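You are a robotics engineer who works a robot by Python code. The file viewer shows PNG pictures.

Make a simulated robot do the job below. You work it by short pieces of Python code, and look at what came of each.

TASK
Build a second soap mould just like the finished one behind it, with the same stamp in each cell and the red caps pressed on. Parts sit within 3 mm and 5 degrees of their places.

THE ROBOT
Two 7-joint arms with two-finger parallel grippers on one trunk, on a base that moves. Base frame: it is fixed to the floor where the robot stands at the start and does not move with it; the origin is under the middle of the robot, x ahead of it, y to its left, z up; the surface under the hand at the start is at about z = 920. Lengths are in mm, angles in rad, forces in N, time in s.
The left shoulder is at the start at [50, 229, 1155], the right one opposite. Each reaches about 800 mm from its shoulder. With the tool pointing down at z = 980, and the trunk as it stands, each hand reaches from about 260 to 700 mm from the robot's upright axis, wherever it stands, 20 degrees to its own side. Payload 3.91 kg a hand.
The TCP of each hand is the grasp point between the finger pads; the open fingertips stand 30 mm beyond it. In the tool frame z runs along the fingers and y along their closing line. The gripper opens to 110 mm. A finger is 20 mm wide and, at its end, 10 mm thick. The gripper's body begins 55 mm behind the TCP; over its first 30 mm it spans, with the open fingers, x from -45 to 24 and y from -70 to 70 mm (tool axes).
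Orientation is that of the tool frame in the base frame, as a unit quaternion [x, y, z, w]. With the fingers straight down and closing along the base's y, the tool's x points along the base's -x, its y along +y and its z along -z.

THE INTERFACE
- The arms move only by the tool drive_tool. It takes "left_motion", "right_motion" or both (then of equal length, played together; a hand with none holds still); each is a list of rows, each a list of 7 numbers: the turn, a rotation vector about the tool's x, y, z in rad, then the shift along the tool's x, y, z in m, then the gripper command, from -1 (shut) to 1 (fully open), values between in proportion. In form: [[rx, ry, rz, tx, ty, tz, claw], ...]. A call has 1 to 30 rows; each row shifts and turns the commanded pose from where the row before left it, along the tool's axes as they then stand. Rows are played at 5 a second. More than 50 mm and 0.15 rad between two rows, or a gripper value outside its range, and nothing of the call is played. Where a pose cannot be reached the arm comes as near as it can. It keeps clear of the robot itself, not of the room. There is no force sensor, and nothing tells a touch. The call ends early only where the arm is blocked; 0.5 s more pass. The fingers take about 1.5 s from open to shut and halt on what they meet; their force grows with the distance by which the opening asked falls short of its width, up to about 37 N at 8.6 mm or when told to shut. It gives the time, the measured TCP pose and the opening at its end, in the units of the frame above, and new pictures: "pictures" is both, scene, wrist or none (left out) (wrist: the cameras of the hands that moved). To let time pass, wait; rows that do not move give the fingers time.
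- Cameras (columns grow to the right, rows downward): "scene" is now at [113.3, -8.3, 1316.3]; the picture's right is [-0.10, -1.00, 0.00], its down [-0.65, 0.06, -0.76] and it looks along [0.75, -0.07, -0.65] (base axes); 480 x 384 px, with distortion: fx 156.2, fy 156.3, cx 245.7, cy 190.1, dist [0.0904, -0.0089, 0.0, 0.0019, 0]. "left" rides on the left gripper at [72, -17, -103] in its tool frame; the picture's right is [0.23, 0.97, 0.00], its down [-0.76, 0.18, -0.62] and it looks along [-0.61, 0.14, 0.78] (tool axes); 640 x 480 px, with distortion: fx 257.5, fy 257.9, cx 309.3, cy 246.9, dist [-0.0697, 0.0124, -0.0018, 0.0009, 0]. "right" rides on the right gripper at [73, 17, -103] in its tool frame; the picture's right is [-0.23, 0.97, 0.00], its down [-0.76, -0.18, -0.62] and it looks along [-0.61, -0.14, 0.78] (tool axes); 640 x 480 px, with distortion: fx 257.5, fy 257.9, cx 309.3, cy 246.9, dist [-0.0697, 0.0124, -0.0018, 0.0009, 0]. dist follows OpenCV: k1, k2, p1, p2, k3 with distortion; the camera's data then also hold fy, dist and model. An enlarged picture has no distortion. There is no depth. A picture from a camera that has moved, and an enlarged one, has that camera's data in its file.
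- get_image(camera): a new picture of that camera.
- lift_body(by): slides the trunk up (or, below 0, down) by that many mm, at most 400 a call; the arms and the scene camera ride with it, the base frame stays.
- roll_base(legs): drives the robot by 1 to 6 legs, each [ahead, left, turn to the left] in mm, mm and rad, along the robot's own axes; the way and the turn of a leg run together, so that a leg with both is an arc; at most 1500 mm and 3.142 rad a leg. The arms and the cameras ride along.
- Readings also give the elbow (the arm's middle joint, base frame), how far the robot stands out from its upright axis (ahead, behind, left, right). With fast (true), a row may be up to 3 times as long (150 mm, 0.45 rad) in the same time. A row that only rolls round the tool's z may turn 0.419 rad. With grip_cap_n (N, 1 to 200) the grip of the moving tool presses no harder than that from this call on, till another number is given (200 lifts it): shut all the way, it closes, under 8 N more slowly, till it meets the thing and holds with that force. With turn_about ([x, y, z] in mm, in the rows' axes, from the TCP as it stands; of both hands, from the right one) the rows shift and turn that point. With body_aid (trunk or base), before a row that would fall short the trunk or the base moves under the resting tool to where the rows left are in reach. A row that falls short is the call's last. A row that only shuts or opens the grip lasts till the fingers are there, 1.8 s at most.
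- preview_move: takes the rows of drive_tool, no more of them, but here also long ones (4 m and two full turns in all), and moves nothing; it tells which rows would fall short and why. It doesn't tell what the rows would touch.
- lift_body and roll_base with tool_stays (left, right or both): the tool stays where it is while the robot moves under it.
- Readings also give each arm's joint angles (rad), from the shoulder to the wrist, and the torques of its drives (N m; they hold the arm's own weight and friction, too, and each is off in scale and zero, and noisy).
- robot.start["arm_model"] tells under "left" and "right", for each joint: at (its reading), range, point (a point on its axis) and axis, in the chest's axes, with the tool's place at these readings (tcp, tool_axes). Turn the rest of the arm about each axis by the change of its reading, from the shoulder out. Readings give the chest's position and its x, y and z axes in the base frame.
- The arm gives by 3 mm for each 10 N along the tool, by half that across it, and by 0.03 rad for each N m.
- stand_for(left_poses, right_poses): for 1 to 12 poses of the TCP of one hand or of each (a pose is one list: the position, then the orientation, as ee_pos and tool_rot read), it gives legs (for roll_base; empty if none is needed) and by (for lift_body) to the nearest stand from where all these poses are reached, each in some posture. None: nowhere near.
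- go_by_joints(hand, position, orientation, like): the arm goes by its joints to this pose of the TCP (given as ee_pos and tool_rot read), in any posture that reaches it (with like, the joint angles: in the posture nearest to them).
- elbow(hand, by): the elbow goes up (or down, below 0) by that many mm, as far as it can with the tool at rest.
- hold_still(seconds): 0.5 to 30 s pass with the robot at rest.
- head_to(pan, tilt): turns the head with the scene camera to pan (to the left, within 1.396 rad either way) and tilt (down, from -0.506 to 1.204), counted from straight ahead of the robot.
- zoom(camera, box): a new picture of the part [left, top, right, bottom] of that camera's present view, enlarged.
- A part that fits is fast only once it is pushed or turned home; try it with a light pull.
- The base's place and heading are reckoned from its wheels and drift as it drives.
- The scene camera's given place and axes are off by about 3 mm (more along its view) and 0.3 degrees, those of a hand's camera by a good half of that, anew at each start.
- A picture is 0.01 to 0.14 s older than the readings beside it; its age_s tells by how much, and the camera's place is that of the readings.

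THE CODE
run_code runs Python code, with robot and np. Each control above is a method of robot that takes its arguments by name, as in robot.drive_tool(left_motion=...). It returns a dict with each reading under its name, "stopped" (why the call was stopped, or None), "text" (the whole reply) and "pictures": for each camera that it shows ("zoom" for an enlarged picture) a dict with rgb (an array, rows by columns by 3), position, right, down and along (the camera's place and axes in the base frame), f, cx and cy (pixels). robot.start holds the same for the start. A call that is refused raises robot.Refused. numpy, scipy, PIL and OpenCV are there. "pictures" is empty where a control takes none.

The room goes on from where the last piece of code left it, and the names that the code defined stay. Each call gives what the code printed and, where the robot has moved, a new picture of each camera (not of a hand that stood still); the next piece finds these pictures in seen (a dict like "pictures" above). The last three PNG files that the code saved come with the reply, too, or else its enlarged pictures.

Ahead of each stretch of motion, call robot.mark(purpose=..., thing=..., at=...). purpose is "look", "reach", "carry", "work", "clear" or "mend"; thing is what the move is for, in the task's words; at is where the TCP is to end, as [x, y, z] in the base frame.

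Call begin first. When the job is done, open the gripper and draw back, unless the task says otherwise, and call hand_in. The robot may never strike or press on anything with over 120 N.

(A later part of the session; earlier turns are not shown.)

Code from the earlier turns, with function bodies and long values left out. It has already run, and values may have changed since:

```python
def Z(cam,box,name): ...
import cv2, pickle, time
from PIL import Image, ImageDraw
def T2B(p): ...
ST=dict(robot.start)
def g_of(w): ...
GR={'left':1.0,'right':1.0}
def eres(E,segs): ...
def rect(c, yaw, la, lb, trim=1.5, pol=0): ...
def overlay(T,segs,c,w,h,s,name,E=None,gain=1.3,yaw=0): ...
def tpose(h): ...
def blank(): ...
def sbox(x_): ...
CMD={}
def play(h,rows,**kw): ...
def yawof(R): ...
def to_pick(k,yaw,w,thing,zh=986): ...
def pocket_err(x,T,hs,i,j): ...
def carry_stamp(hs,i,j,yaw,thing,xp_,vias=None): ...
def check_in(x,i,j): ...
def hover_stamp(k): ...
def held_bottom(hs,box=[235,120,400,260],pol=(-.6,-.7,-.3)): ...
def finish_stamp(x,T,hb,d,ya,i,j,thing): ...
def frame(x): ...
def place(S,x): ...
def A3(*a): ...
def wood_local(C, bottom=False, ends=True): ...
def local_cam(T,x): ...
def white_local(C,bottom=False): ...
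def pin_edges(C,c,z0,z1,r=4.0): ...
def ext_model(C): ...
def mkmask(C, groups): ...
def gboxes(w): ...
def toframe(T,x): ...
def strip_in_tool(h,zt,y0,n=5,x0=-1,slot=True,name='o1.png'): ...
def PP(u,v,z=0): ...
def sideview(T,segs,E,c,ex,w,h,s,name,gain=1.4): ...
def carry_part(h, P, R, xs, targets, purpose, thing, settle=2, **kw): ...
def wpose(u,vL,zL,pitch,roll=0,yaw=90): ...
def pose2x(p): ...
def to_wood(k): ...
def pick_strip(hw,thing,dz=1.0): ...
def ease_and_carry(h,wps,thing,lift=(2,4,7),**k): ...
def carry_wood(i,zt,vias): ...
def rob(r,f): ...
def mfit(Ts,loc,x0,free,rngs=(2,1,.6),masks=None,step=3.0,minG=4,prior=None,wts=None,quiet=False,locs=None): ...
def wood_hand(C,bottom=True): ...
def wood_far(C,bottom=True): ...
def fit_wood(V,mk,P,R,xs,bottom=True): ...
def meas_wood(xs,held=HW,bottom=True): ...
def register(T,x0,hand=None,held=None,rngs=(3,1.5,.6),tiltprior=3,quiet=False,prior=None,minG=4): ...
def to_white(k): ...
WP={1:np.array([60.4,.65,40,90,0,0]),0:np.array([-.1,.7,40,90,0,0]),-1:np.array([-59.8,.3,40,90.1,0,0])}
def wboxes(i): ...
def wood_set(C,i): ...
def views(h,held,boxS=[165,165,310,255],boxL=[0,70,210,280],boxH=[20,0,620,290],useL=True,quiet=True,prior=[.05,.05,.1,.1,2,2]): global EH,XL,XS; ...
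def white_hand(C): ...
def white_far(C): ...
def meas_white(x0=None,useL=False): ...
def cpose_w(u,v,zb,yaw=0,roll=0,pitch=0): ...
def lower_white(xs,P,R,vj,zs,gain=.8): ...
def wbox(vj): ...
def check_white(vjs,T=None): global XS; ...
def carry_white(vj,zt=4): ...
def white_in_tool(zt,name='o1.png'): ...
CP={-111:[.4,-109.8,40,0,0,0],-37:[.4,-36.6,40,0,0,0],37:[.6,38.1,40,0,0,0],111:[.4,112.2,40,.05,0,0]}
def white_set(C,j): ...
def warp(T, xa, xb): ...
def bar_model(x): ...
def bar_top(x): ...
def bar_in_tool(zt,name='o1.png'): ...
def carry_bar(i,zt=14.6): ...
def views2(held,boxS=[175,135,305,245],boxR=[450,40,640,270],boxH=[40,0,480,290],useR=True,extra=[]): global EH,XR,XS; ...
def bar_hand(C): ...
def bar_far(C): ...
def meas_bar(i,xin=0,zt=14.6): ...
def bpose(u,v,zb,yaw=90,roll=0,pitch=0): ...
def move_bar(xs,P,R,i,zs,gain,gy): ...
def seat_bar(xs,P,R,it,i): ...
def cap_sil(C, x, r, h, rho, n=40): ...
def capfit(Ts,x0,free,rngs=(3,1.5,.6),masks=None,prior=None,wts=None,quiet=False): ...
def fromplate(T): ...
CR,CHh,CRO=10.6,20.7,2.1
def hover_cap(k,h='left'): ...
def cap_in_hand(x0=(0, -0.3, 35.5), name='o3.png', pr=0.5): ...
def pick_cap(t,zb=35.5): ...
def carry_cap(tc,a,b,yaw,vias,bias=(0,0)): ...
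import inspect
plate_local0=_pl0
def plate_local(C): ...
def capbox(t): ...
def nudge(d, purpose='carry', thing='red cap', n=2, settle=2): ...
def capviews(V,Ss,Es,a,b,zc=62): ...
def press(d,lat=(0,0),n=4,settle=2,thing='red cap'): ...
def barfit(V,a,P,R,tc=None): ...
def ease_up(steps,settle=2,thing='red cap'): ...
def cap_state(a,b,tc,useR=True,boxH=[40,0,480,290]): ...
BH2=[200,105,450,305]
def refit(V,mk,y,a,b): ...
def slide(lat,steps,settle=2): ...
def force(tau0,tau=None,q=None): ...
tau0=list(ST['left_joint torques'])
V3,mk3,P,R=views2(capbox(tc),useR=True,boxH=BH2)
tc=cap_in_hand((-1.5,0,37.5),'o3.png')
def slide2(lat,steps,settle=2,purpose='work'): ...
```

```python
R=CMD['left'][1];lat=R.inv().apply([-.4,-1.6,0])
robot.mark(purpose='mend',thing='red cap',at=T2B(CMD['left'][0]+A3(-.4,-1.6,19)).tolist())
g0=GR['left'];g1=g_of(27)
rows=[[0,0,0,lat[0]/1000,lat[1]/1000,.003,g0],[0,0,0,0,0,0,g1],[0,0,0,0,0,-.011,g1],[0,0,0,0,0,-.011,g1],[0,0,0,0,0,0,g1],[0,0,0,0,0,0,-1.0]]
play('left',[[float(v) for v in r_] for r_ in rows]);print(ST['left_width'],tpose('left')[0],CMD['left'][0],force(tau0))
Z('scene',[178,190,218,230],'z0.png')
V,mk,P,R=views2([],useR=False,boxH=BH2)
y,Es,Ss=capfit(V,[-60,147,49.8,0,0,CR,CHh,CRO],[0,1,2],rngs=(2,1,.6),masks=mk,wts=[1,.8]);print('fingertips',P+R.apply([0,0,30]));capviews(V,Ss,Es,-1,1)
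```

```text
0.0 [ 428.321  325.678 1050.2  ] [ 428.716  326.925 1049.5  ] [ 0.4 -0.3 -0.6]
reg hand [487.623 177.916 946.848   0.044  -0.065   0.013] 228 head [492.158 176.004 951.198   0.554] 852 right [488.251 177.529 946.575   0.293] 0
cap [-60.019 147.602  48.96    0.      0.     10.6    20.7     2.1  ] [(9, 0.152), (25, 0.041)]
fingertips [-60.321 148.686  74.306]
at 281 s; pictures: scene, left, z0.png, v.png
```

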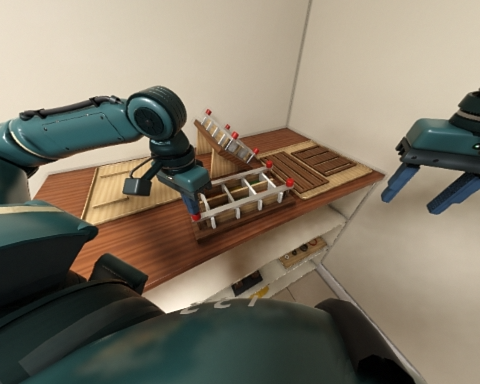

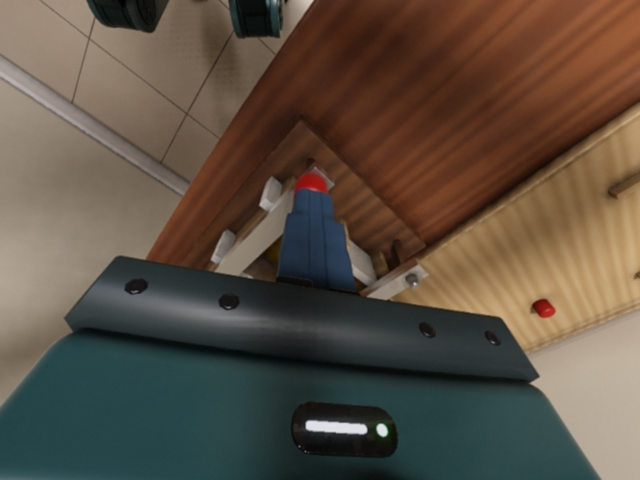

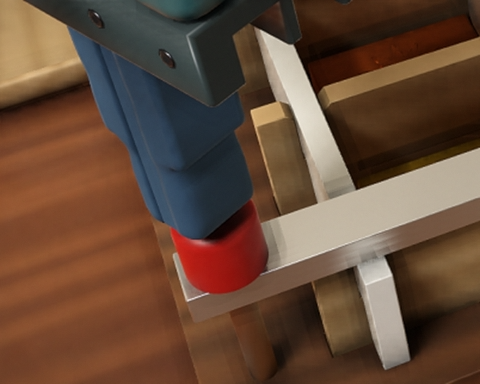

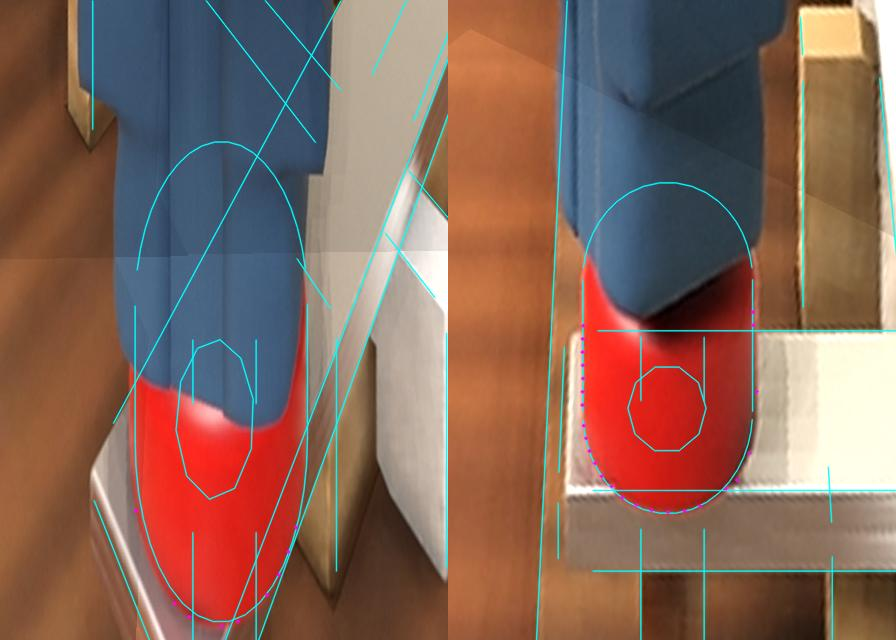

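```python
R=CMD['left'][1]
robot.mark(purpose='work',thing='red cap',at=T2B(CMD['left'][0]+A3(.3,1,-21.5)).tolist())
st=[(0,-1,-3.5),(.1,.45,-4),(.1,.45,-4),(.1,.45,-4),(0,.4,-3.5),(0,.25,-2.5)]
rows=[[0,0,0,*(R.inv().apply(s_)/1000),-1.0] for s_ in st]+[[0,0,0,0,0,0,-1.0]]*2
r=play('left',[[float(v) for v in r_] for r_ in rows]);print(r['stopped'],ST['left_width'],tpose('left')[0],CMD['left'][0],force(tau0),ST['left_joint torques'])
Z('scene',[178,190,218,230],'z1.png')
V,mk,P,R=views2([],useR=False,boxH=BH2)
y,Es,Ss=capfit(V,[-60,147,49,0,0,CR,CHh,CRO],[0,1,2],rngs=(2,1,.6),masks=mk,wts=[1,.8]);print('fingertips',P+R.apply([0,0,30]));capviews(V,Ss,Es,-1,1)
```

```text
None 0.0 [ 427.895  326.631 1045.8  ] [ 429.016  327.925 1028.   ] [ -0.4  -0.2 -45.5] [-4.61, 0.35, -5.9, 1.78, 0.14, -0.17, 0.06]
reg hand [488.924 177.606 945.552   0.082  -0.072   0.101] 174 head [492.134 175.97  951.179   0.577] 812 right [488.251 177.529 946.575   0.293] 0
cap [-59.777 147.638  48.243   0.      0.     10.6    20.7     2.1  ] [(10, 0.059), (16, 0.056)]
fingertips [-59.91  147.438  68.743]
at 282 s; pictures: scene, left, z1.png, v.png
```

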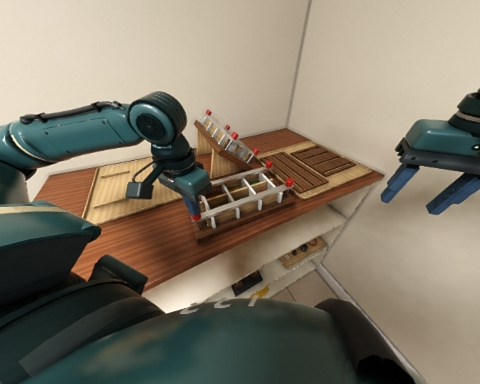

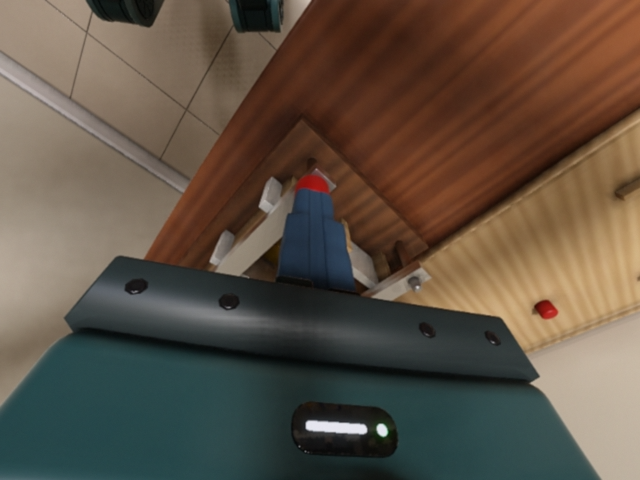

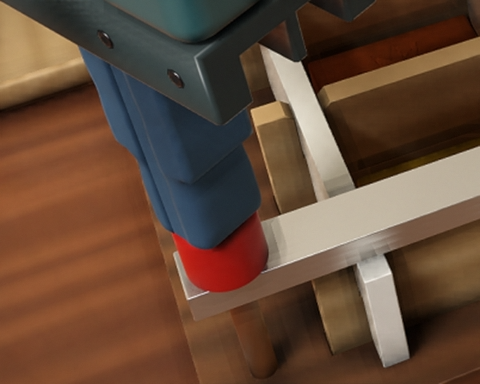

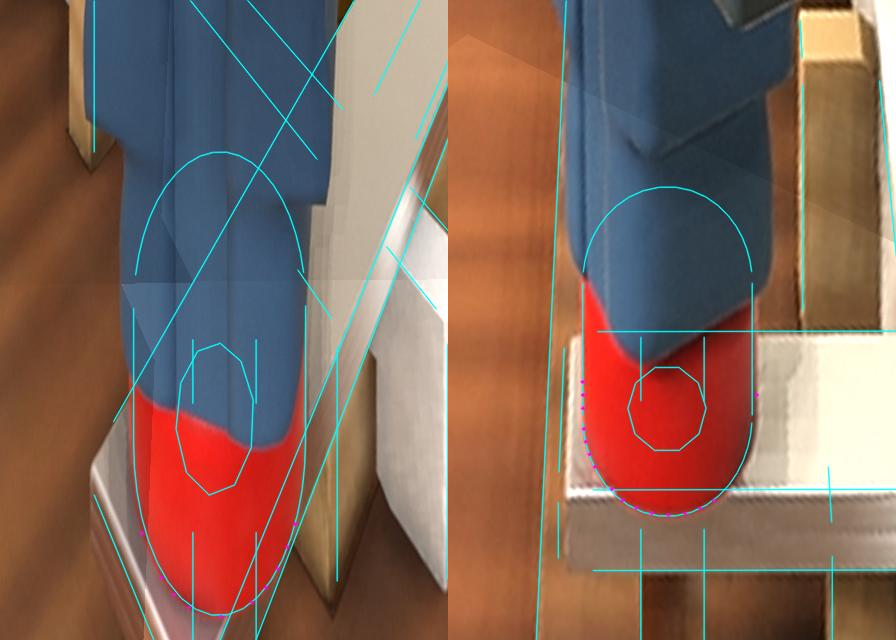

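```python
slide2((.1,.5),[2.5,2.5],settle=2)
R=CMD['left'][1];g1=g_of(28)
robot.mark(purpose='reach',thing='red cap',at=T2B(A3(428.7,326.6,1032)).tolist())
d=A3(428.7,326.6,1050)-CMD['left'][0]
rows=[[0,0,0,*(R.inv().apply(d*f)/1000),-1.0] for f in(.4,.35,.25)]+[[0,0,0,0,0,0,g1]]
play('left',[[float(v) for v in r_] for r_ in rows]);print(ST['left_width'],tpose('left')[0],CMD['left'][0],force(tau0))
V,mk,P,R=views2([],useR=False,boxH=BH2)
y,Es,Ss=capfit(V,[-60,147,49,0,0,CR,CHh,CRO],[0,1,2],rngs=(2,1,.6),masks=mk,wts=[1,.8]);print('fingertips',P+R.apply([0,0,30]),'cap in tool',R.inv().apply(y[:3]-P));capviews(V,Ss,Es,-1,1)
```

```text
tcp [ 427.882  326.731 1045.8  ] cmd [ 429.116  328.425 1023.   ] None w 0.0 [-7.6, -0.07, -8.78, 2.72, 0.03, 0.03, 0.08] F [ -0.8  -1.6 -59.1] t 283.3
28.0 [ 429.412  325.82  1050.3  ] [ 428.7  326.6 1050. ] [ 0.2 -0.2 -1.3]
reg hand [487.713 177.288 946.356  -0.323  -0.006   0.074] 179 head [492.139 175.946 951.21    0.548] 857 right [488.251 177.529 946.575   0.293] 0
cap [-59.737 147.265  49.648   0.      0.     10.6    20.7     2.1  ] [(51, 0.056), (28, 0.039)]
fingertips [-59.533 148.007  73.93 ] cap in tool [-0.519 -0.625 54.281]
at 285 s; pictures: scene, left, v.png
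```

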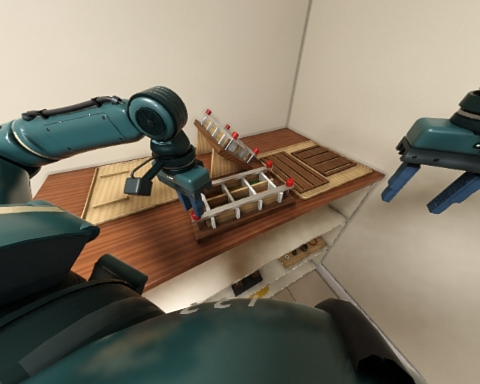

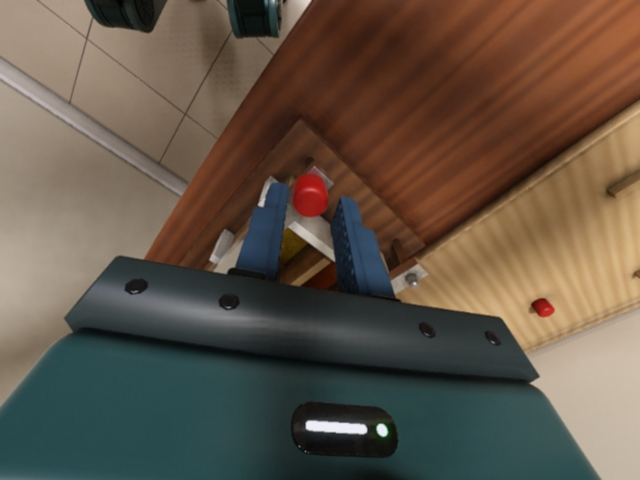

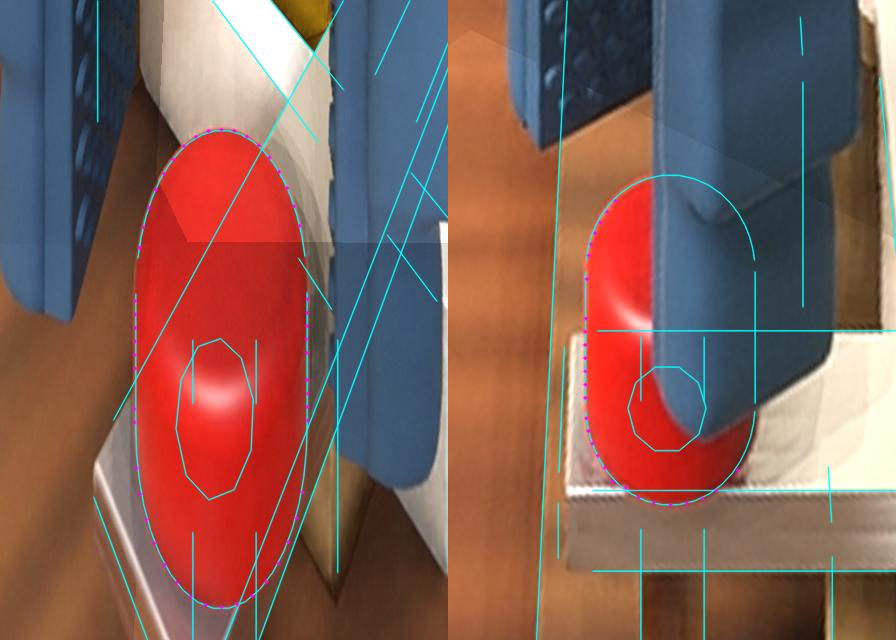

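```python
robot.mark(purpose='reach',thing='red cap',at=T2B(CMD['left'][0]+A3(0,0,-17)).tolist())
g1=GR['left']
rows=[[0,0,0,-.0002,-.0002,.009,g1],[0,0,0,0,0,.008,g1],[0,0,0,0,0,0,g1],[0,0,0,0,0,0,g_of(10)]]
play('left',[[float(v) for v in r_] for r_ in rows]);print(ST['left_width'],tpose('left')[0],CMD['left'][0],force(tau0))
Z('scene',[178,195,218,235],'z0.png')
ease_up([1,1]);print(force(tau0))
Z('scene',[178,195,218,235],'z1.png')
```

```text
20.2 [ 429.343  324.803 1035.5  ] [ 428.619  326.325 1033.   ] [-1.3 -2.2 -0.2]
tcp [ 430.197  325.216 1035.4  ] cmd [ 428.619  326.325 1035.   ] None w 20.2 [6.04, -0.52, 4.03, -1.61, -0.1, -0.02, 0.04]
[-1.3 -2.2 -0.4]
at 287 s; pictures: scene, left, z0.png, z1.png
```

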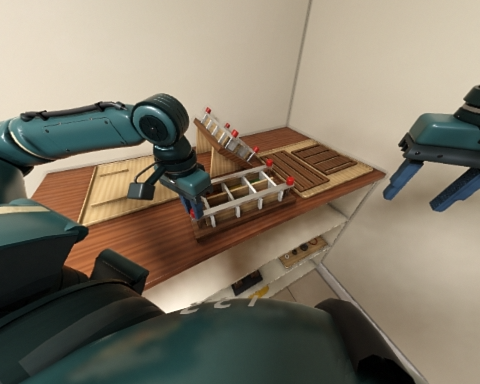

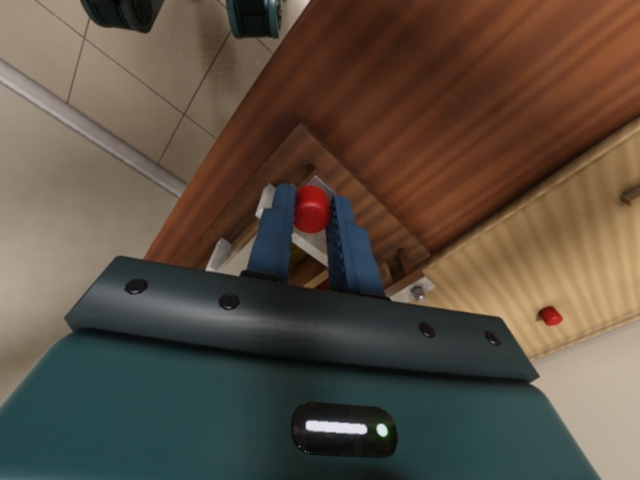

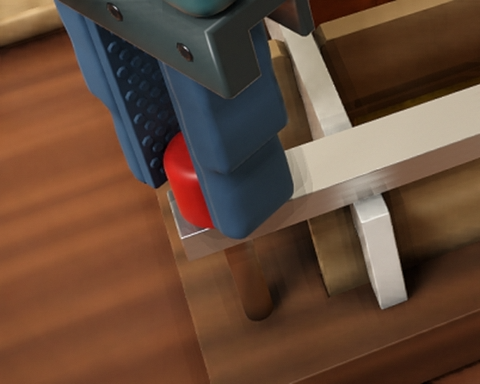

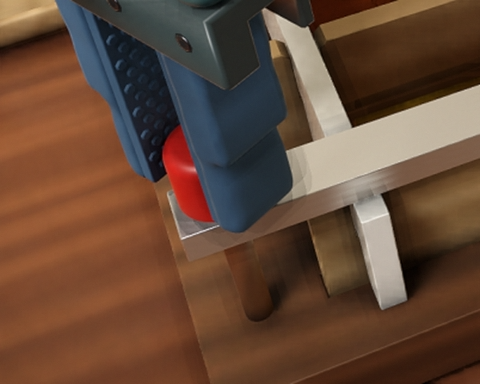

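```python
def hs(tcg,a=-1,b=1,boxH=BH2):
    V,mk,P,R=views2(capbox(tcg),useR=False,boxH=boxH)
    c=P+R.apply(tcg);pin=A3(60*a,147*b,0)
    best=None
    for dz in(-2,0,2):
        d=c-V[0][0]['position'];c0=c+d/d[2]*dz
        m2=[mk[0],lambda p,v0=pin[1]: p[1]>v0+5.0]
        y,Es,Ss=capfit(V,[*c0,0,0,CR,CHh,CRO],[0,1,2],rngs=(2,1,.6),masks=m2,wts=[1,1],quiet=True)
        sc=sum(np.sum(abs(eres(E,S_))<.2) for E,S_ in zip(Es,Ss) if E)
        print('  start',dz,'off',y[:3]-pin,[len(E) for E in Es],sc)
        if best is None or sc>best[0]: best=(sc,y,Es,Ss)
    _,y,Es,Ss=best;t=R.inv().apply(y[:3]-P);print('cap off',y[:3]-pin,'in tool',t,'tool tilt',np.degrees(R.apply([0,0,1])[:2]))
    capviews(V,Ss,Es,a,b);return V,mk,P,R,y,t
tcg=cap_in_hand((-.5,0,39),'o3.png')
V,mk,P,R,y,t=hs(tcg)
print(ST['chest position'],ST['left_joint angles'])
```

```text
held cap bottom in tool [-1.337  0.222 38.819] tilt [ 0.22  -0.244] 36 0.103
reg hand [488.861 178.428 946.343   0.185  -0.002  -0.028] 144 head [492.052 175.997 951.193   0.589] 825 right [488.251 177.529 946.575   0.293] 0
  start -2 off [ 0.271  0.128 52.006] [21, 20] 28
  start 0 off [ 0.205  0.128 52.148] [19, 19] 27
  start 2 off [ 0.143  0.124 52.211] [19, 21] 29
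cap off [ 0.143  0.124 52.211] in tool [-1.057 -0.125 37.478] tool tilt [ 0.068 -0.011]
[95.5, 370.6, 1153.9] [1.649, 1.318, -1.33, 2.45, 1.833, -1.758, 1.011]
at 287 s; pictures: o3.png, v.png
```

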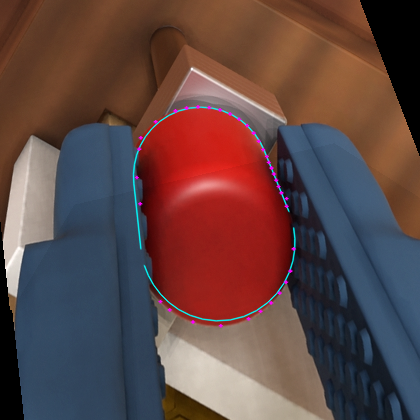

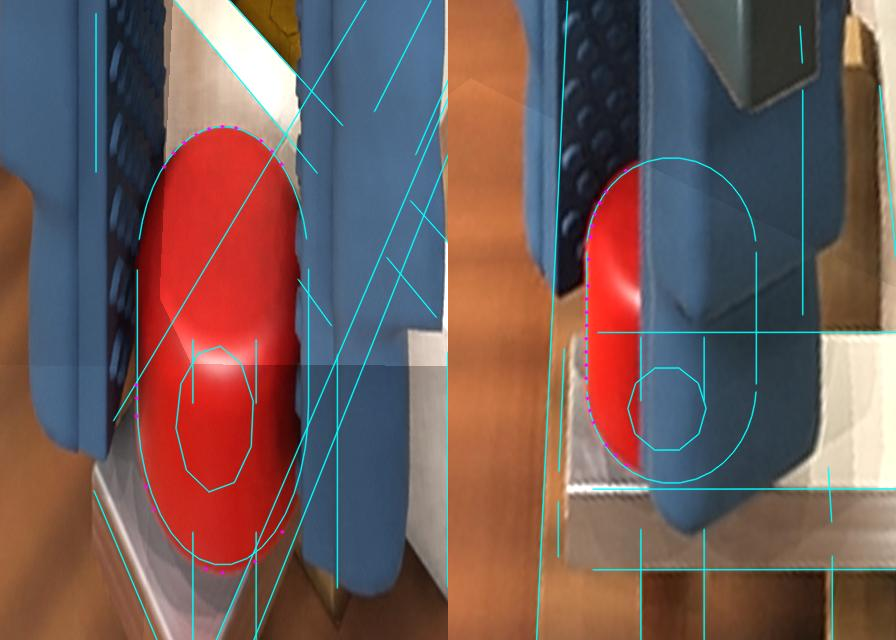

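```python
z0=CMD['left'][0][2]
slide2((0,0),[-3,-.001,3,2.7],settle=0)
slide2((0,.7),[3,2.7,2.2],settle=4)
V,mk,P,R,y,t2=hs(t)
```

```text
tcp [ 428.683  325.221 1032.2  ] cmd [ 428.619  326.325 1032.301] None w 20.2 [5.46, 0.28, 3.97, -1.77, -0.01, 0.04, 0.0] F [ 0.  -1.2 -1.7] t 288.4
tcp [ 428.839  326.351 1031.8  ] cmd [ 428.619  327.025 1024.401] None w 20.2 [1.55, 0.03, -0.07, -0.25, -0.09, -0.08, -0.03] F [ -0.6  -1.1 -19.3] t 289.9
reg hand [486.834 178.302 949.39    0.111  -0.004   0.032] 127 head [492.033 176.007 951.125   0.586] 850 right [488.251 177.529 946.575   0.293] 0
  start -2 off [ 2.427  0.282 46.329] [18, 13] 29
  start 0 off [ 2.429  0.287 46.313] [20, 21] 36
  start 2 off [ 2.431  0.278 46.303] [18, 22] 34
cap off [ 2.429  0.287 46.313] in tool [-0.233 -0.321 36.467] tool tilt [ 0.332 -0.332]
at 290 s; pictures: scene, left, v.png
```

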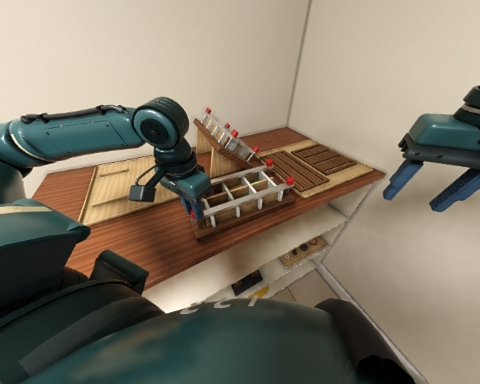

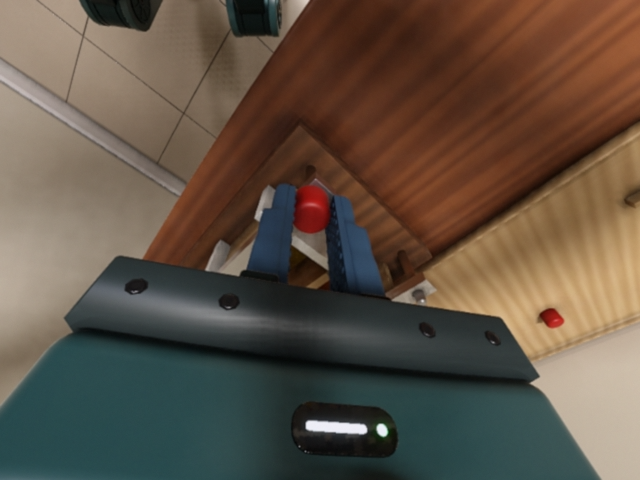

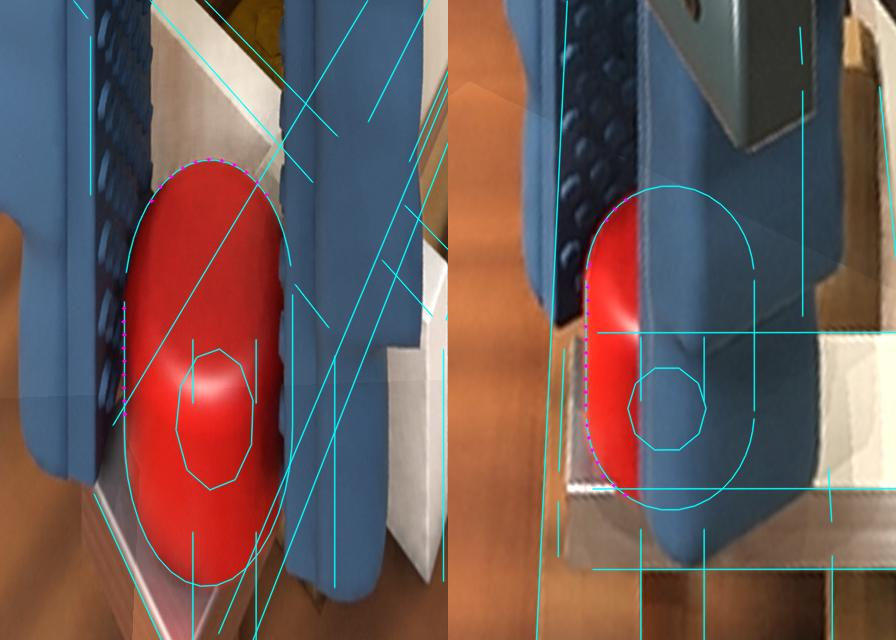

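```python
Z('scene',[178,193,218,233],'z0.png')
ease_up([3.5,3,2,1.2,.7]);print(force(tau0))
Z('scene',[178,193,218,233],'z1.png')
```

```text
tcp [ 428.895  325.148 1035.6  ] cmd [ 428.619  327.025 1034.801] None w 20.2 [5.63, -0.46, 3.96, -1.75, 0.01, -0.03, 0.01]
[-1.  -2.3 -1.5]
at 291 s; pictures: scene, left, z0.png, z1.png
```

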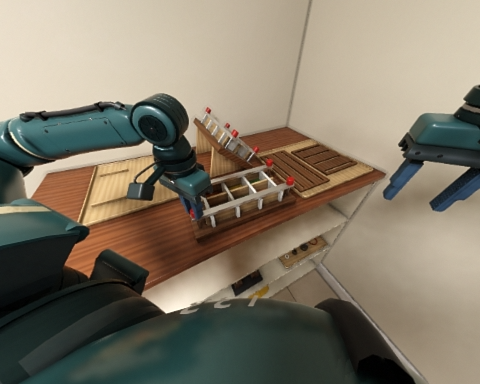

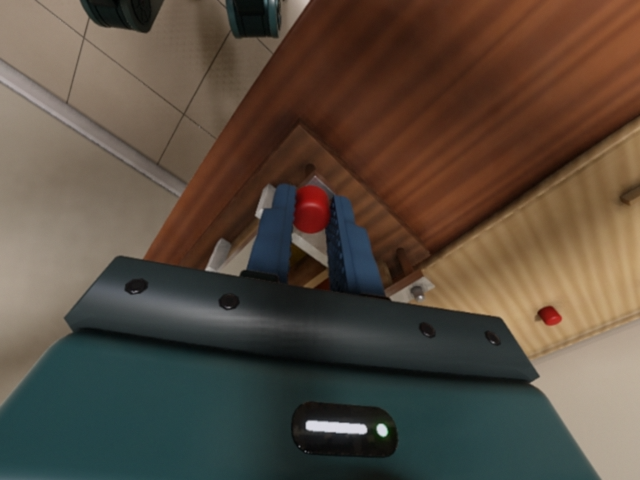

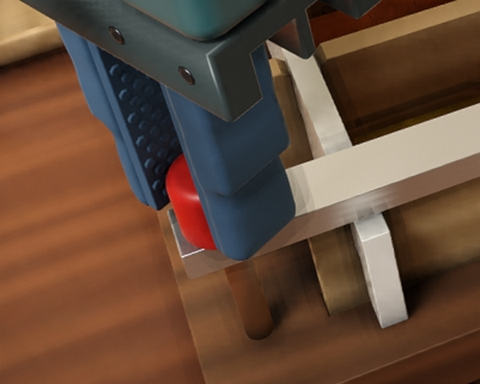

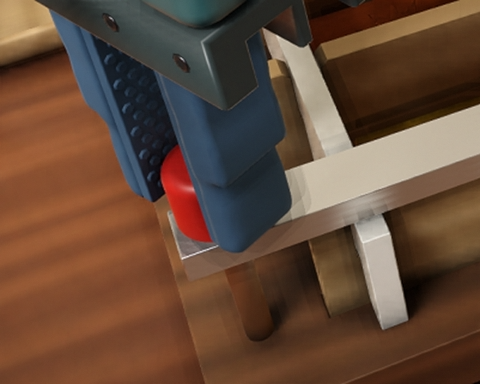

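```python
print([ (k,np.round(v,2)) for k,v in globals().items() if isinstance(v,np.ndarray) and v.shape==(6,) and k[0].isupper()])
print(CP, WP if 'WP' in globals() else '')
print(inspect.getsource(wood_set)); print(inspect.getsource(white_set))
Z('scene',[195,98,250,142],'z0.png');Z('scene',[228,120,283,164],'z1.png');Z('scene',[250,148,305,192],'z2.png')
```

```text
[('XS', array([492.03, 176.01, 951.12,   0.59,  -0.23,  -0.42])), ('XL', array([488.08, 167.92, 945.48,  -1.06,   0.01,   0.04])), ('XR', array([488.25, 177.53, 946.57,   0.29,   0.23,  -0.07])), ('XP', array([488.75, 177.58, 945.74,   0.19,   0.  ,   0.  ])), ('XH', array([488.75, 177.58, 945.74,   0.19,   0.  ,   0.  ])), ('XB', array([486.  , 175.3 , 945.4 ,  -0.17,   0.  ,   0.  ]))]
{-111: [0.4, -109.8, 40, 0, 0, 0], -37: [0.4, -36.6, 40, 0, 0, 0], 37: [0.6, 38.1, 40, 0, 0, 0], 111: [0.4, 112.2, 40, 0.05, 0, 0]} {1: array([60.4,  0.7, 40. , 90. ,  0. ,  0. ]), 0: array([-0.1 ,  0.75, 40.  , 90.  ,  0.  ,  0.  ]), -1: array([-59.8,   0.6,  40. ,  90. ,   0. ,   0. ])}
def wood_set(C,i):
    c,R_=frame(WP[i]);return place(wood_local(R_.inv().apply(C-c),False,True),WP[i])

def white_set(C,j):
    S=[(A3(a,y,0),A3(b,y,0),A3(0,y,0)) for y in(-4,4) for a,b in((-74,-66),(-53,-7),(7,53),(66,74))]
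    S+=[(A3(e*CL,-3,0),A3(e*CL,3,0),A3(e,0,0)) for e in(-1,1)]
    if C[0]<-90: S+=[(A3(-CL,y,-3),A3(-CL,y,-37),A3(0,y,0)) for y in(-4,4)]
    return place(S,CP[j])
at 291 s; pictures: z0.png, z1.png, z2.png
```

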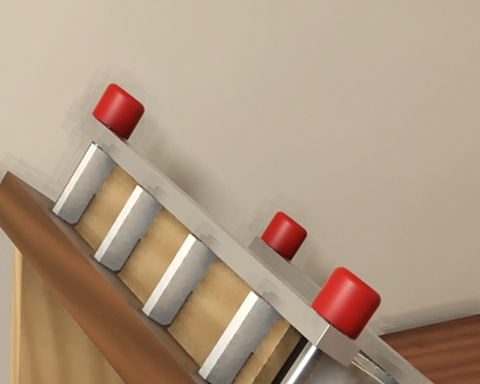

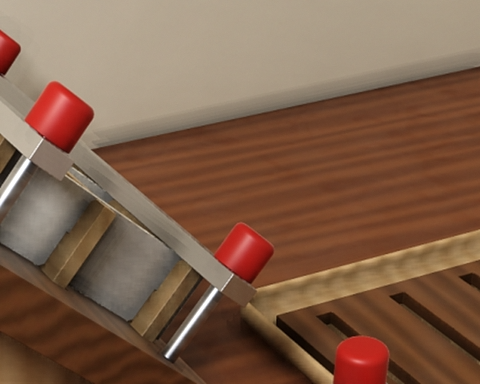

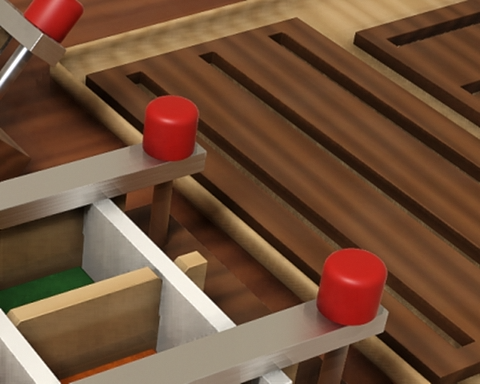

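```python
def zavg(cam,box,n=8):
    return np.mean([robot.zoom(camera=cam,box=box)['pictures']['zoom']['rgb'].astype(float) for _ in range(n)],0)
bs=[[201,104,216,117],[220,118,235,131],[227,126,242,139],[248,143,263,156],[262,157,277,170],[283,175,298,188]]
ims=[cv2.resize(zavg('scene',b),(450,390),interpolation=cv2.INTER_CUBIC) for b in bs]
Image.fromarray(np.clip(np.vstack([np.hstack(ims[:3]),np.hstack(ims[3:])])*1.25,0,255).astype(np.uint8)).save('m.png')
```

```text
at 291 s; pictures: m.png
```

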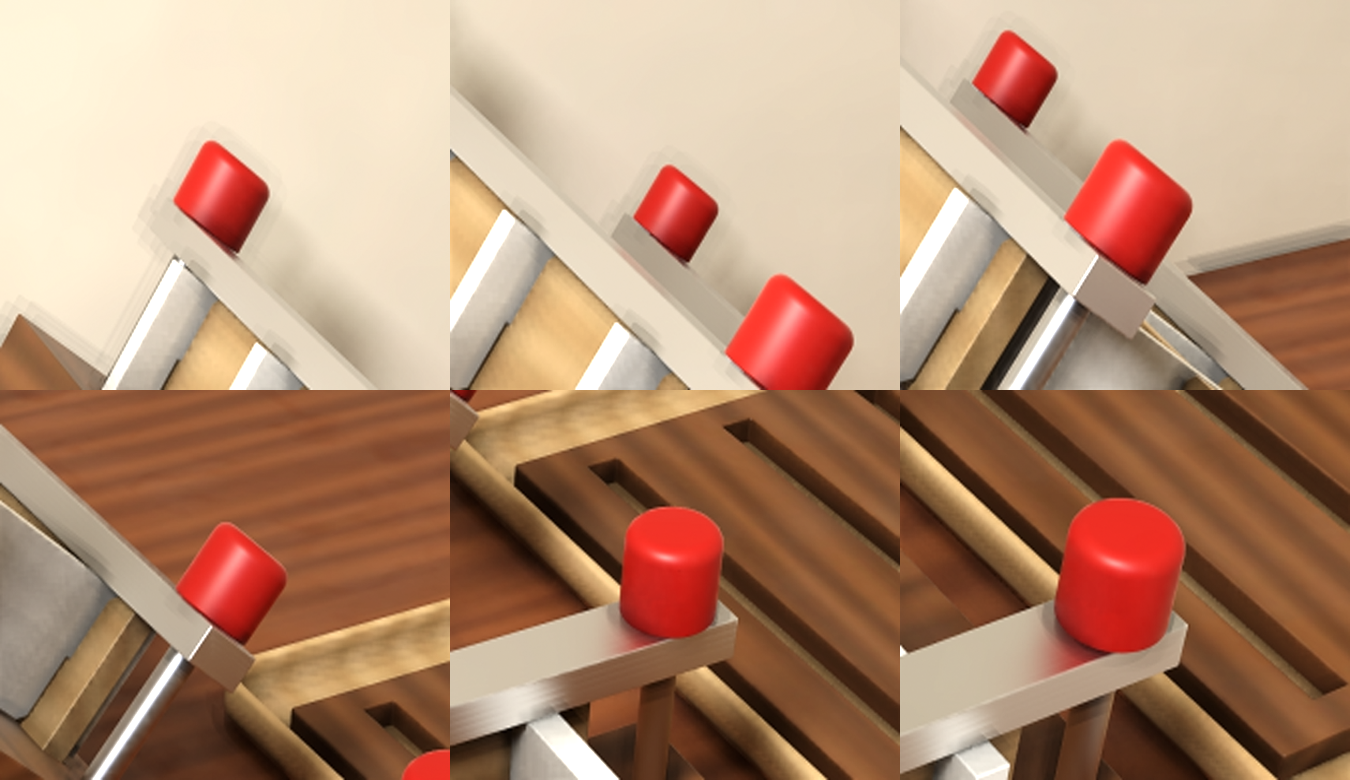

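```python
def captop(n=6):
    # height of the cap in the head picture relative to the bar's corner: red centroid row, px
    im=zavg('scene',[178,193,218,233],n);r=(im[...,0]>1.9*im[...,1]+15)&(im[...,0]>90)&(im[...,2]<60)&(im[...,1]<50)
    r[:,260:]=0;r[:,:140]=0;ys,xs=np.nonzero(r);return round(float(np.percentile(ys,1)),1),round(float(np.percentile(ys,99)),1),round(float(np.percentile(xs,1)),1)
print('lifted',captop())
slide2((0,.3),[3,3,3,3],settle=2);print('pressed',captop())
ease_up([3.3,2.6,1.6,.8]);print(force(tau0),captop())
blank()
```

```text
lifted (150.0, 240.0, 162.0)
tcp [ 428.689  326.735 1031.5  ] cmd [ 428.619  327.325 1022.801] None w 20.2 [1.4, -0.86, -0.28, 0.32, 0.49, 0.35, 0.05] F [ -4.2  -2.3 -19.5] t 292.7
pressed (161.0, 250.0, 167.0)
tcp [ 429.374  326.118 1031.9  ] cmd [ 428.619  327.325 1031.101] None w 20.2 [5.52, 0.25, 3.8, -0.89, 0.6, -0.52, 0.05]
[-2.3  2.   0.6] (159.0, 249.0, 163.0)
at 294 s; pictures: scene, left, b.png
```

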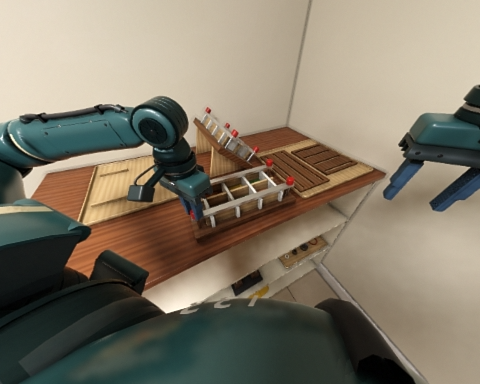

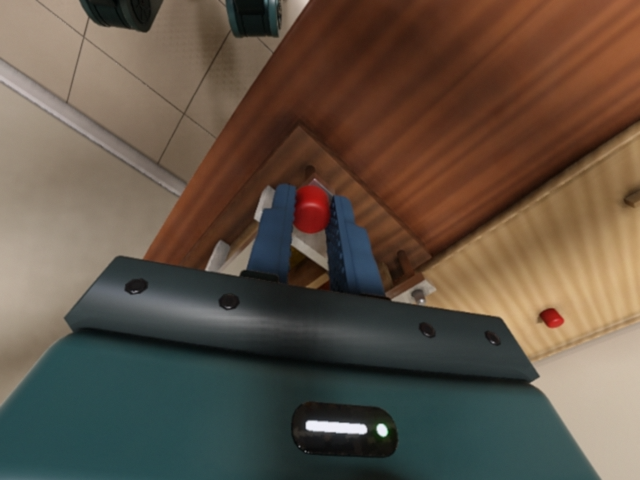

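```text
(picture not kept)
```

```python
for k in range(3):
    ease_up([.6],settle=1);F=force(tau0);c=captop();print(F,c)
    if F[2]>2.8 or c[0]<155.5: break
blank()
```

```text
tcp [ 429.374  326.118 1032.   ] cmd [ 428.619  327.325 1031.701] None w 20.2 [5.56, 0.27, 3.7, -0.8, 0.6, -0.52, 0.04]
[-2.5  2.2  0.6] (159.0, 248.0, 163.0)
tcp [ 428.942  325.557 1033.5  ] cmd [ 428.619  327.325 1032.301] None w 20.2 [5.82, -0.2, 4.01, -0.98, 0.51, -0.23, 0.05]
[-3.   0.4  1.1] (158.0, 247.0, 164.0)
tcp [ 430.033  325.699 1033.4  ] cmd [ 428.619  327.325 1032.901] None w 20.2 [6.32, -0.59, 4.24, -1.52, 0.14, -0.14, 0.06]
[-2.  -1.5  1.4] (155.0, 245.0, 164.0)
at 296 s; pictures: scene, b.png
```

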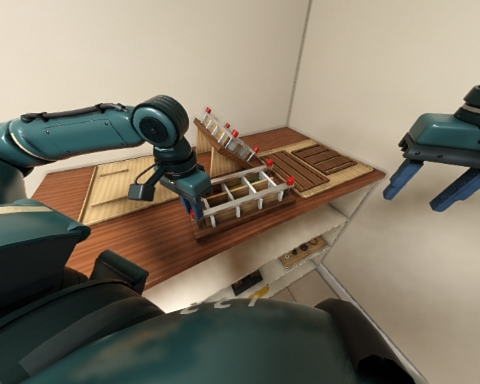

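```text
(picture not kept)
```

```python
slide2((.5,.2),[3.5,4,3.7,3],settle=1);print('pressed',captop())
zt=tpose('left')[0][2];d=zt-.8-CMD['left'][0][2]
slide2((-.3,-.7),list(-d*np.array([.38,.3,.2,.12])),settle=1);print(captop())
for k in range(5):
    ease_up([.6],settle=1);F=force(tau0);c=captop();print(F,c)
    if F[2]>3.0 or c[0]<155.5: break
blank()
```

```text
tcp [ 428.856  325.445 1030.6  ] cmd [ 429.119  327.525 1018.701] None w 20.2 [-0.67, 0.21, -2.06, 0.48, -0.04, 0.13, 0.08] F [ -0.8  -1.2 -28.6] t 296.6
pressed (161.0, 249.0, 167.0)
tcp [ 429.007  325.062 1031.   ] cmd [ 428.819  326.825 1029.8  ] None w 20.2 [4.66, -0.41, 3.28, -1.24, -0.06, 0.07, 0.02] F [-1.4 -2.2 -5.2] t 297.7
(160.0, 248.3, 166.0)
tcp [ 428.994  325.161 1031.1  ] cmd [ 428.819  326.825 1030.4  ] None w 20.2 [5.49, -0.46, 4.02, -1.57, -0.08, -0.01, 0.04]
[-1.2 -2.3 -1.7] (160.0, 249.0, 166.0)
tcp [ 429.007  325.062 1031.1  ] cmd [ 428.819  326.825 1031.   ] None w 20.2 [5.81, -0.18, 4.08, -1.44, -0.06, -0.01, 0.02]
[-1.2 -1.4 -0.5] (160.0, 249.0, 166.0)
tcp [ 429.007  325.062 1031.1  ] cmd [ 428.819  326.825 1031.6  ] None w 20.2 [5.82, 0.13, 4.06, -1.48, -0.05, -0.01, 0.03]
[-0.7 -0.9 -0.3] (159.8, 249.0, 166.0)
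tcp [ 428.567  326.114 1033.1  ] cmd [ 428.819  326.825 1032.2  ] None w 20.2 [6.23, -0.58, 4.06, -1.68, -0.05, -0.05, 0.05]
[-1.3 -2.2  0.2] (157.0, 247.0, 165.0)
tcp [ 428.683  325.221 1034.3  ] cmd [ 428.819  326.825 1032.8  ] None w 20.2 [6.33, -0.59, 4.23, -1.78, 0.02, -0.1, 0.04]
[-1.3 -2.1  0.9] (156.0, 245.0, 165.0)
at 300 s; pictures: scene, b.png
```

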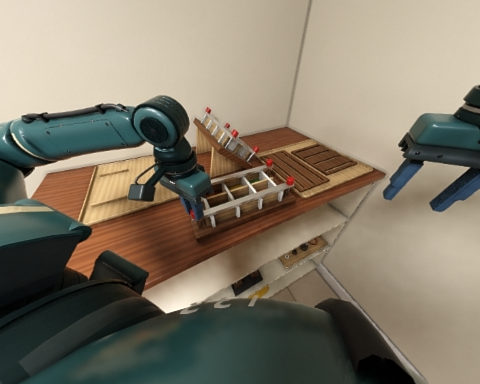

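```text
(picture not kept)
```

```python
slide2((.2,.3),[3.5,3.7,3.5,2.5],settle=0)
def twist(deg,n=2):
    d=np.radians(deg)/n;g=GR['left']
    robot.mark(purpose='work',thing='red cap',at=T2B(CMD['left'][0]).tolist())
    r=play('left',[[0,0,float(d),float(d*t[1]/1000),float(-d*t[0]/1000),0,g]]*n)
    print('yaw',yawof(tpose('left')[1]),yawof(CMD['left'][1]),tpose('left')[0],ST['left_joint torques'],force(tau0),r['stopped'])
for k in range(3):
    twist(7.5)
    if abs(ST['left_joint torques'][6]-.04)>.25: break
print(captop());Z('scene',[178,193,218,233],'z0.png')
```

```text
tcp [ 428.301  327.39  1031.8  ] cmd [ 429.019  327.125 1019.6  ] None w 20.2 [-1.52, -0.59, -2.02, 0.25, -0.36, 0.74, 0.04] F [ -1.1  -5.  -32.5] t 301.3
yaw -67.0048701567542 -67.5044623115732 [ 428.723  327.243 1031.5  ] [-1.36, 0.04, -2.04, 0.17, -0.16, 0.19, -0.15] [ -0.1  -2.5 -31. ] None
yaw -74.73547134842744 -75.00446156397898 [ 428.632  325.618 1030.7  ] [-1.31, 0.06, -1.87, 0.51, -0.22, 0.17, -0.14] [ -0.7  -2.  -30.2] None
yaw -81.71038405689833 -82.50446082780466 [ 428.744  325.532 1030.6  ] [-0.64, -0.66, -1.51, 0.8, 0.12, -0.01, -0.14] [ -3.   -1.8 -27. ] None
(190.0, 226.0, 170.1)
at 304 s; pictures: scene, left, z0.png
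```

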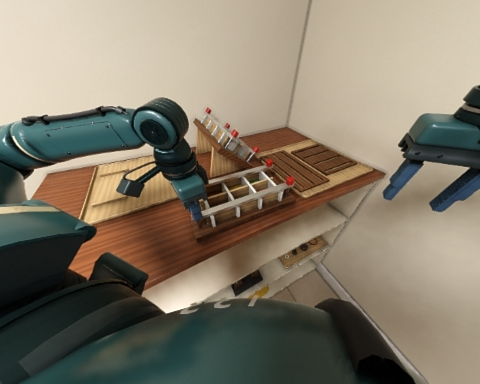

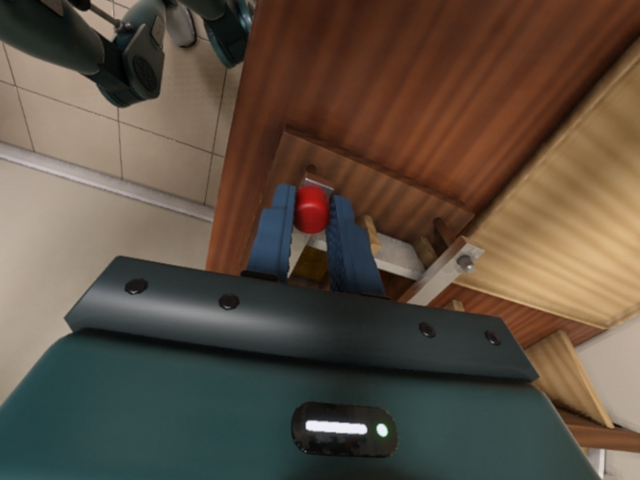

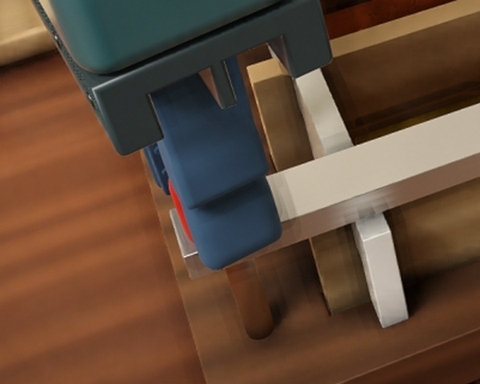

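```python
zt=tpose('left')[0][2];d=zt+.8-CMD['left'][0][2]
slide2((0,-.3),list(-d*np.array([.38,.3,.2,.12])),settle=1)
Z('scene',[178,193,218,233],'z0.png')
for k in range(2):
    ease_up([1.0],settle=1);F=force(tau0);print(F)
    if F[2]>3.0: break
Z('scene',[178,193,218,233],'z1.png')
```

```text
tcp [ 430.103  326.716 1033.6  ] cmd [ 429.423  326.924 1031.4  ] None w 20.2 [6.2, -0.1, 4.15, -1.58, 0.1, -0.21, 0.01] F [-1.1 -0.7  1.1] t 304.7
tcp [ 430.202  326.729 1033.6  ] cmd [ 429.423  326.924 1032.4  ] None w 20.2 [5.7, 0.27, 4.06, -1.41, -0.01, -0.1, 0.04]
[-0.6 -0.3 -0.3]
tcp [ 429.52  326.54 1033.6 ] cmd [ 429.423  326.924 1033.4  ] None w 20.2 [6.06, -0.25, 4.09, -1.64, -0.04, -0.08, 0.05]
[-0.9 -1.6  0.1]
at 306 s; pictures: scene, left, z0.png, z1.png
```

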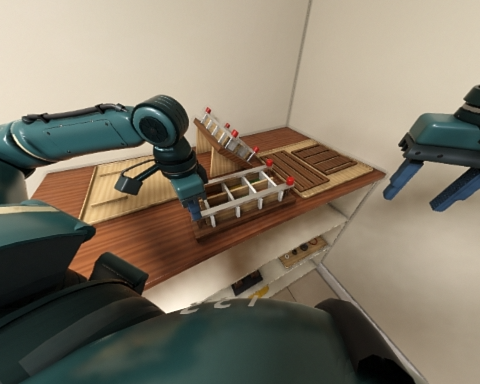

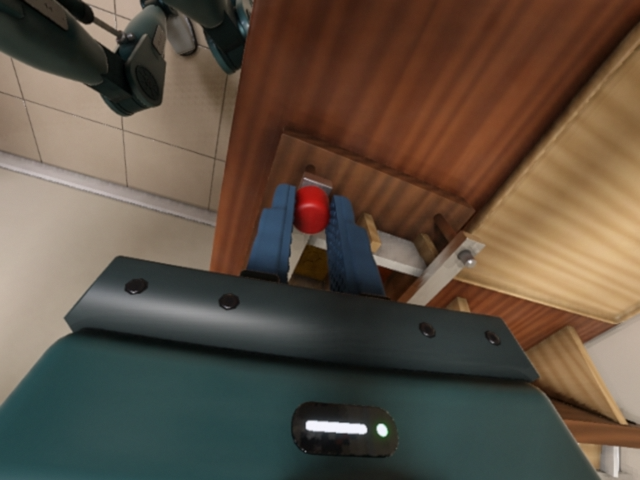

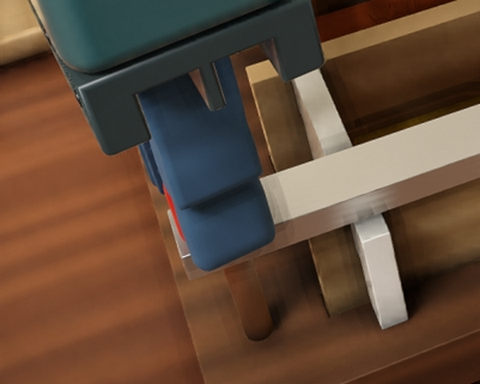

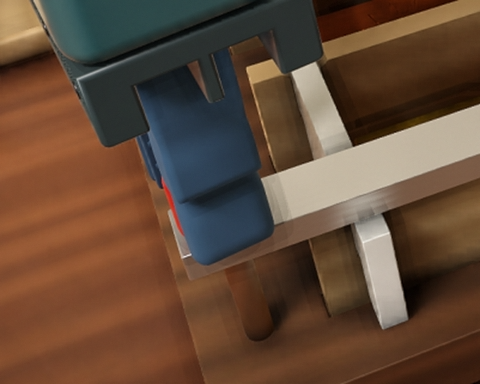

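```python
plate_full=plate_local
def plate_only(C):
    S=[s_[:3] for s_ in rect([0,0,0],0,175.8,330.1,trim=4)]
    for a in(-1,1):
        for b in(-1,1): S+=pin_edges(C,(a*60,b*147),4,38,3.95)
    return S
plate_local=plate_local0
BH3=[230,110,500,310]
V3,mk3,P,R=views2(capbox(t),useR=True,boxH=BH3)
plate_local=plate_full
for a in(-1,1): barfit(V3,a,P,R,t)
overlay(V3[0],plate_local(V3[0][0]['position']),[0,135,40],200,200,5,'o1.png',gain=1.3)
T=V3[1];C=T[0]['position']
sideview(T,[],None,[-68,0,25],[0,-1,0],350,90,4,'o2.png',gain=1.5)
T=V3[2];sideview(T,[],None,[-68,-70,25],[0,-1,0],200,90,7,'o3.png',gain=1.3)
```

```text
reg hand [488.949 178.078 946.285   0.198  -0.039   0.102] 142 head [491.852 176.087 951.573   0.639] 460 right [487.703 179.464 946.767   0.383] 334
fit [-58.87   -0.008  49.303  90.355  -0.191  -0.514] [(15, 0.046), (237, 0.044), (120, 0.092)]
fit [61.413 -1.089 48.73  89.813 -0.202 -0.077] [(50, 0.021), (191, 0.041), (70, 0.133)]
at 306 s; pictures: o1.png, o2.png, o3.png
```

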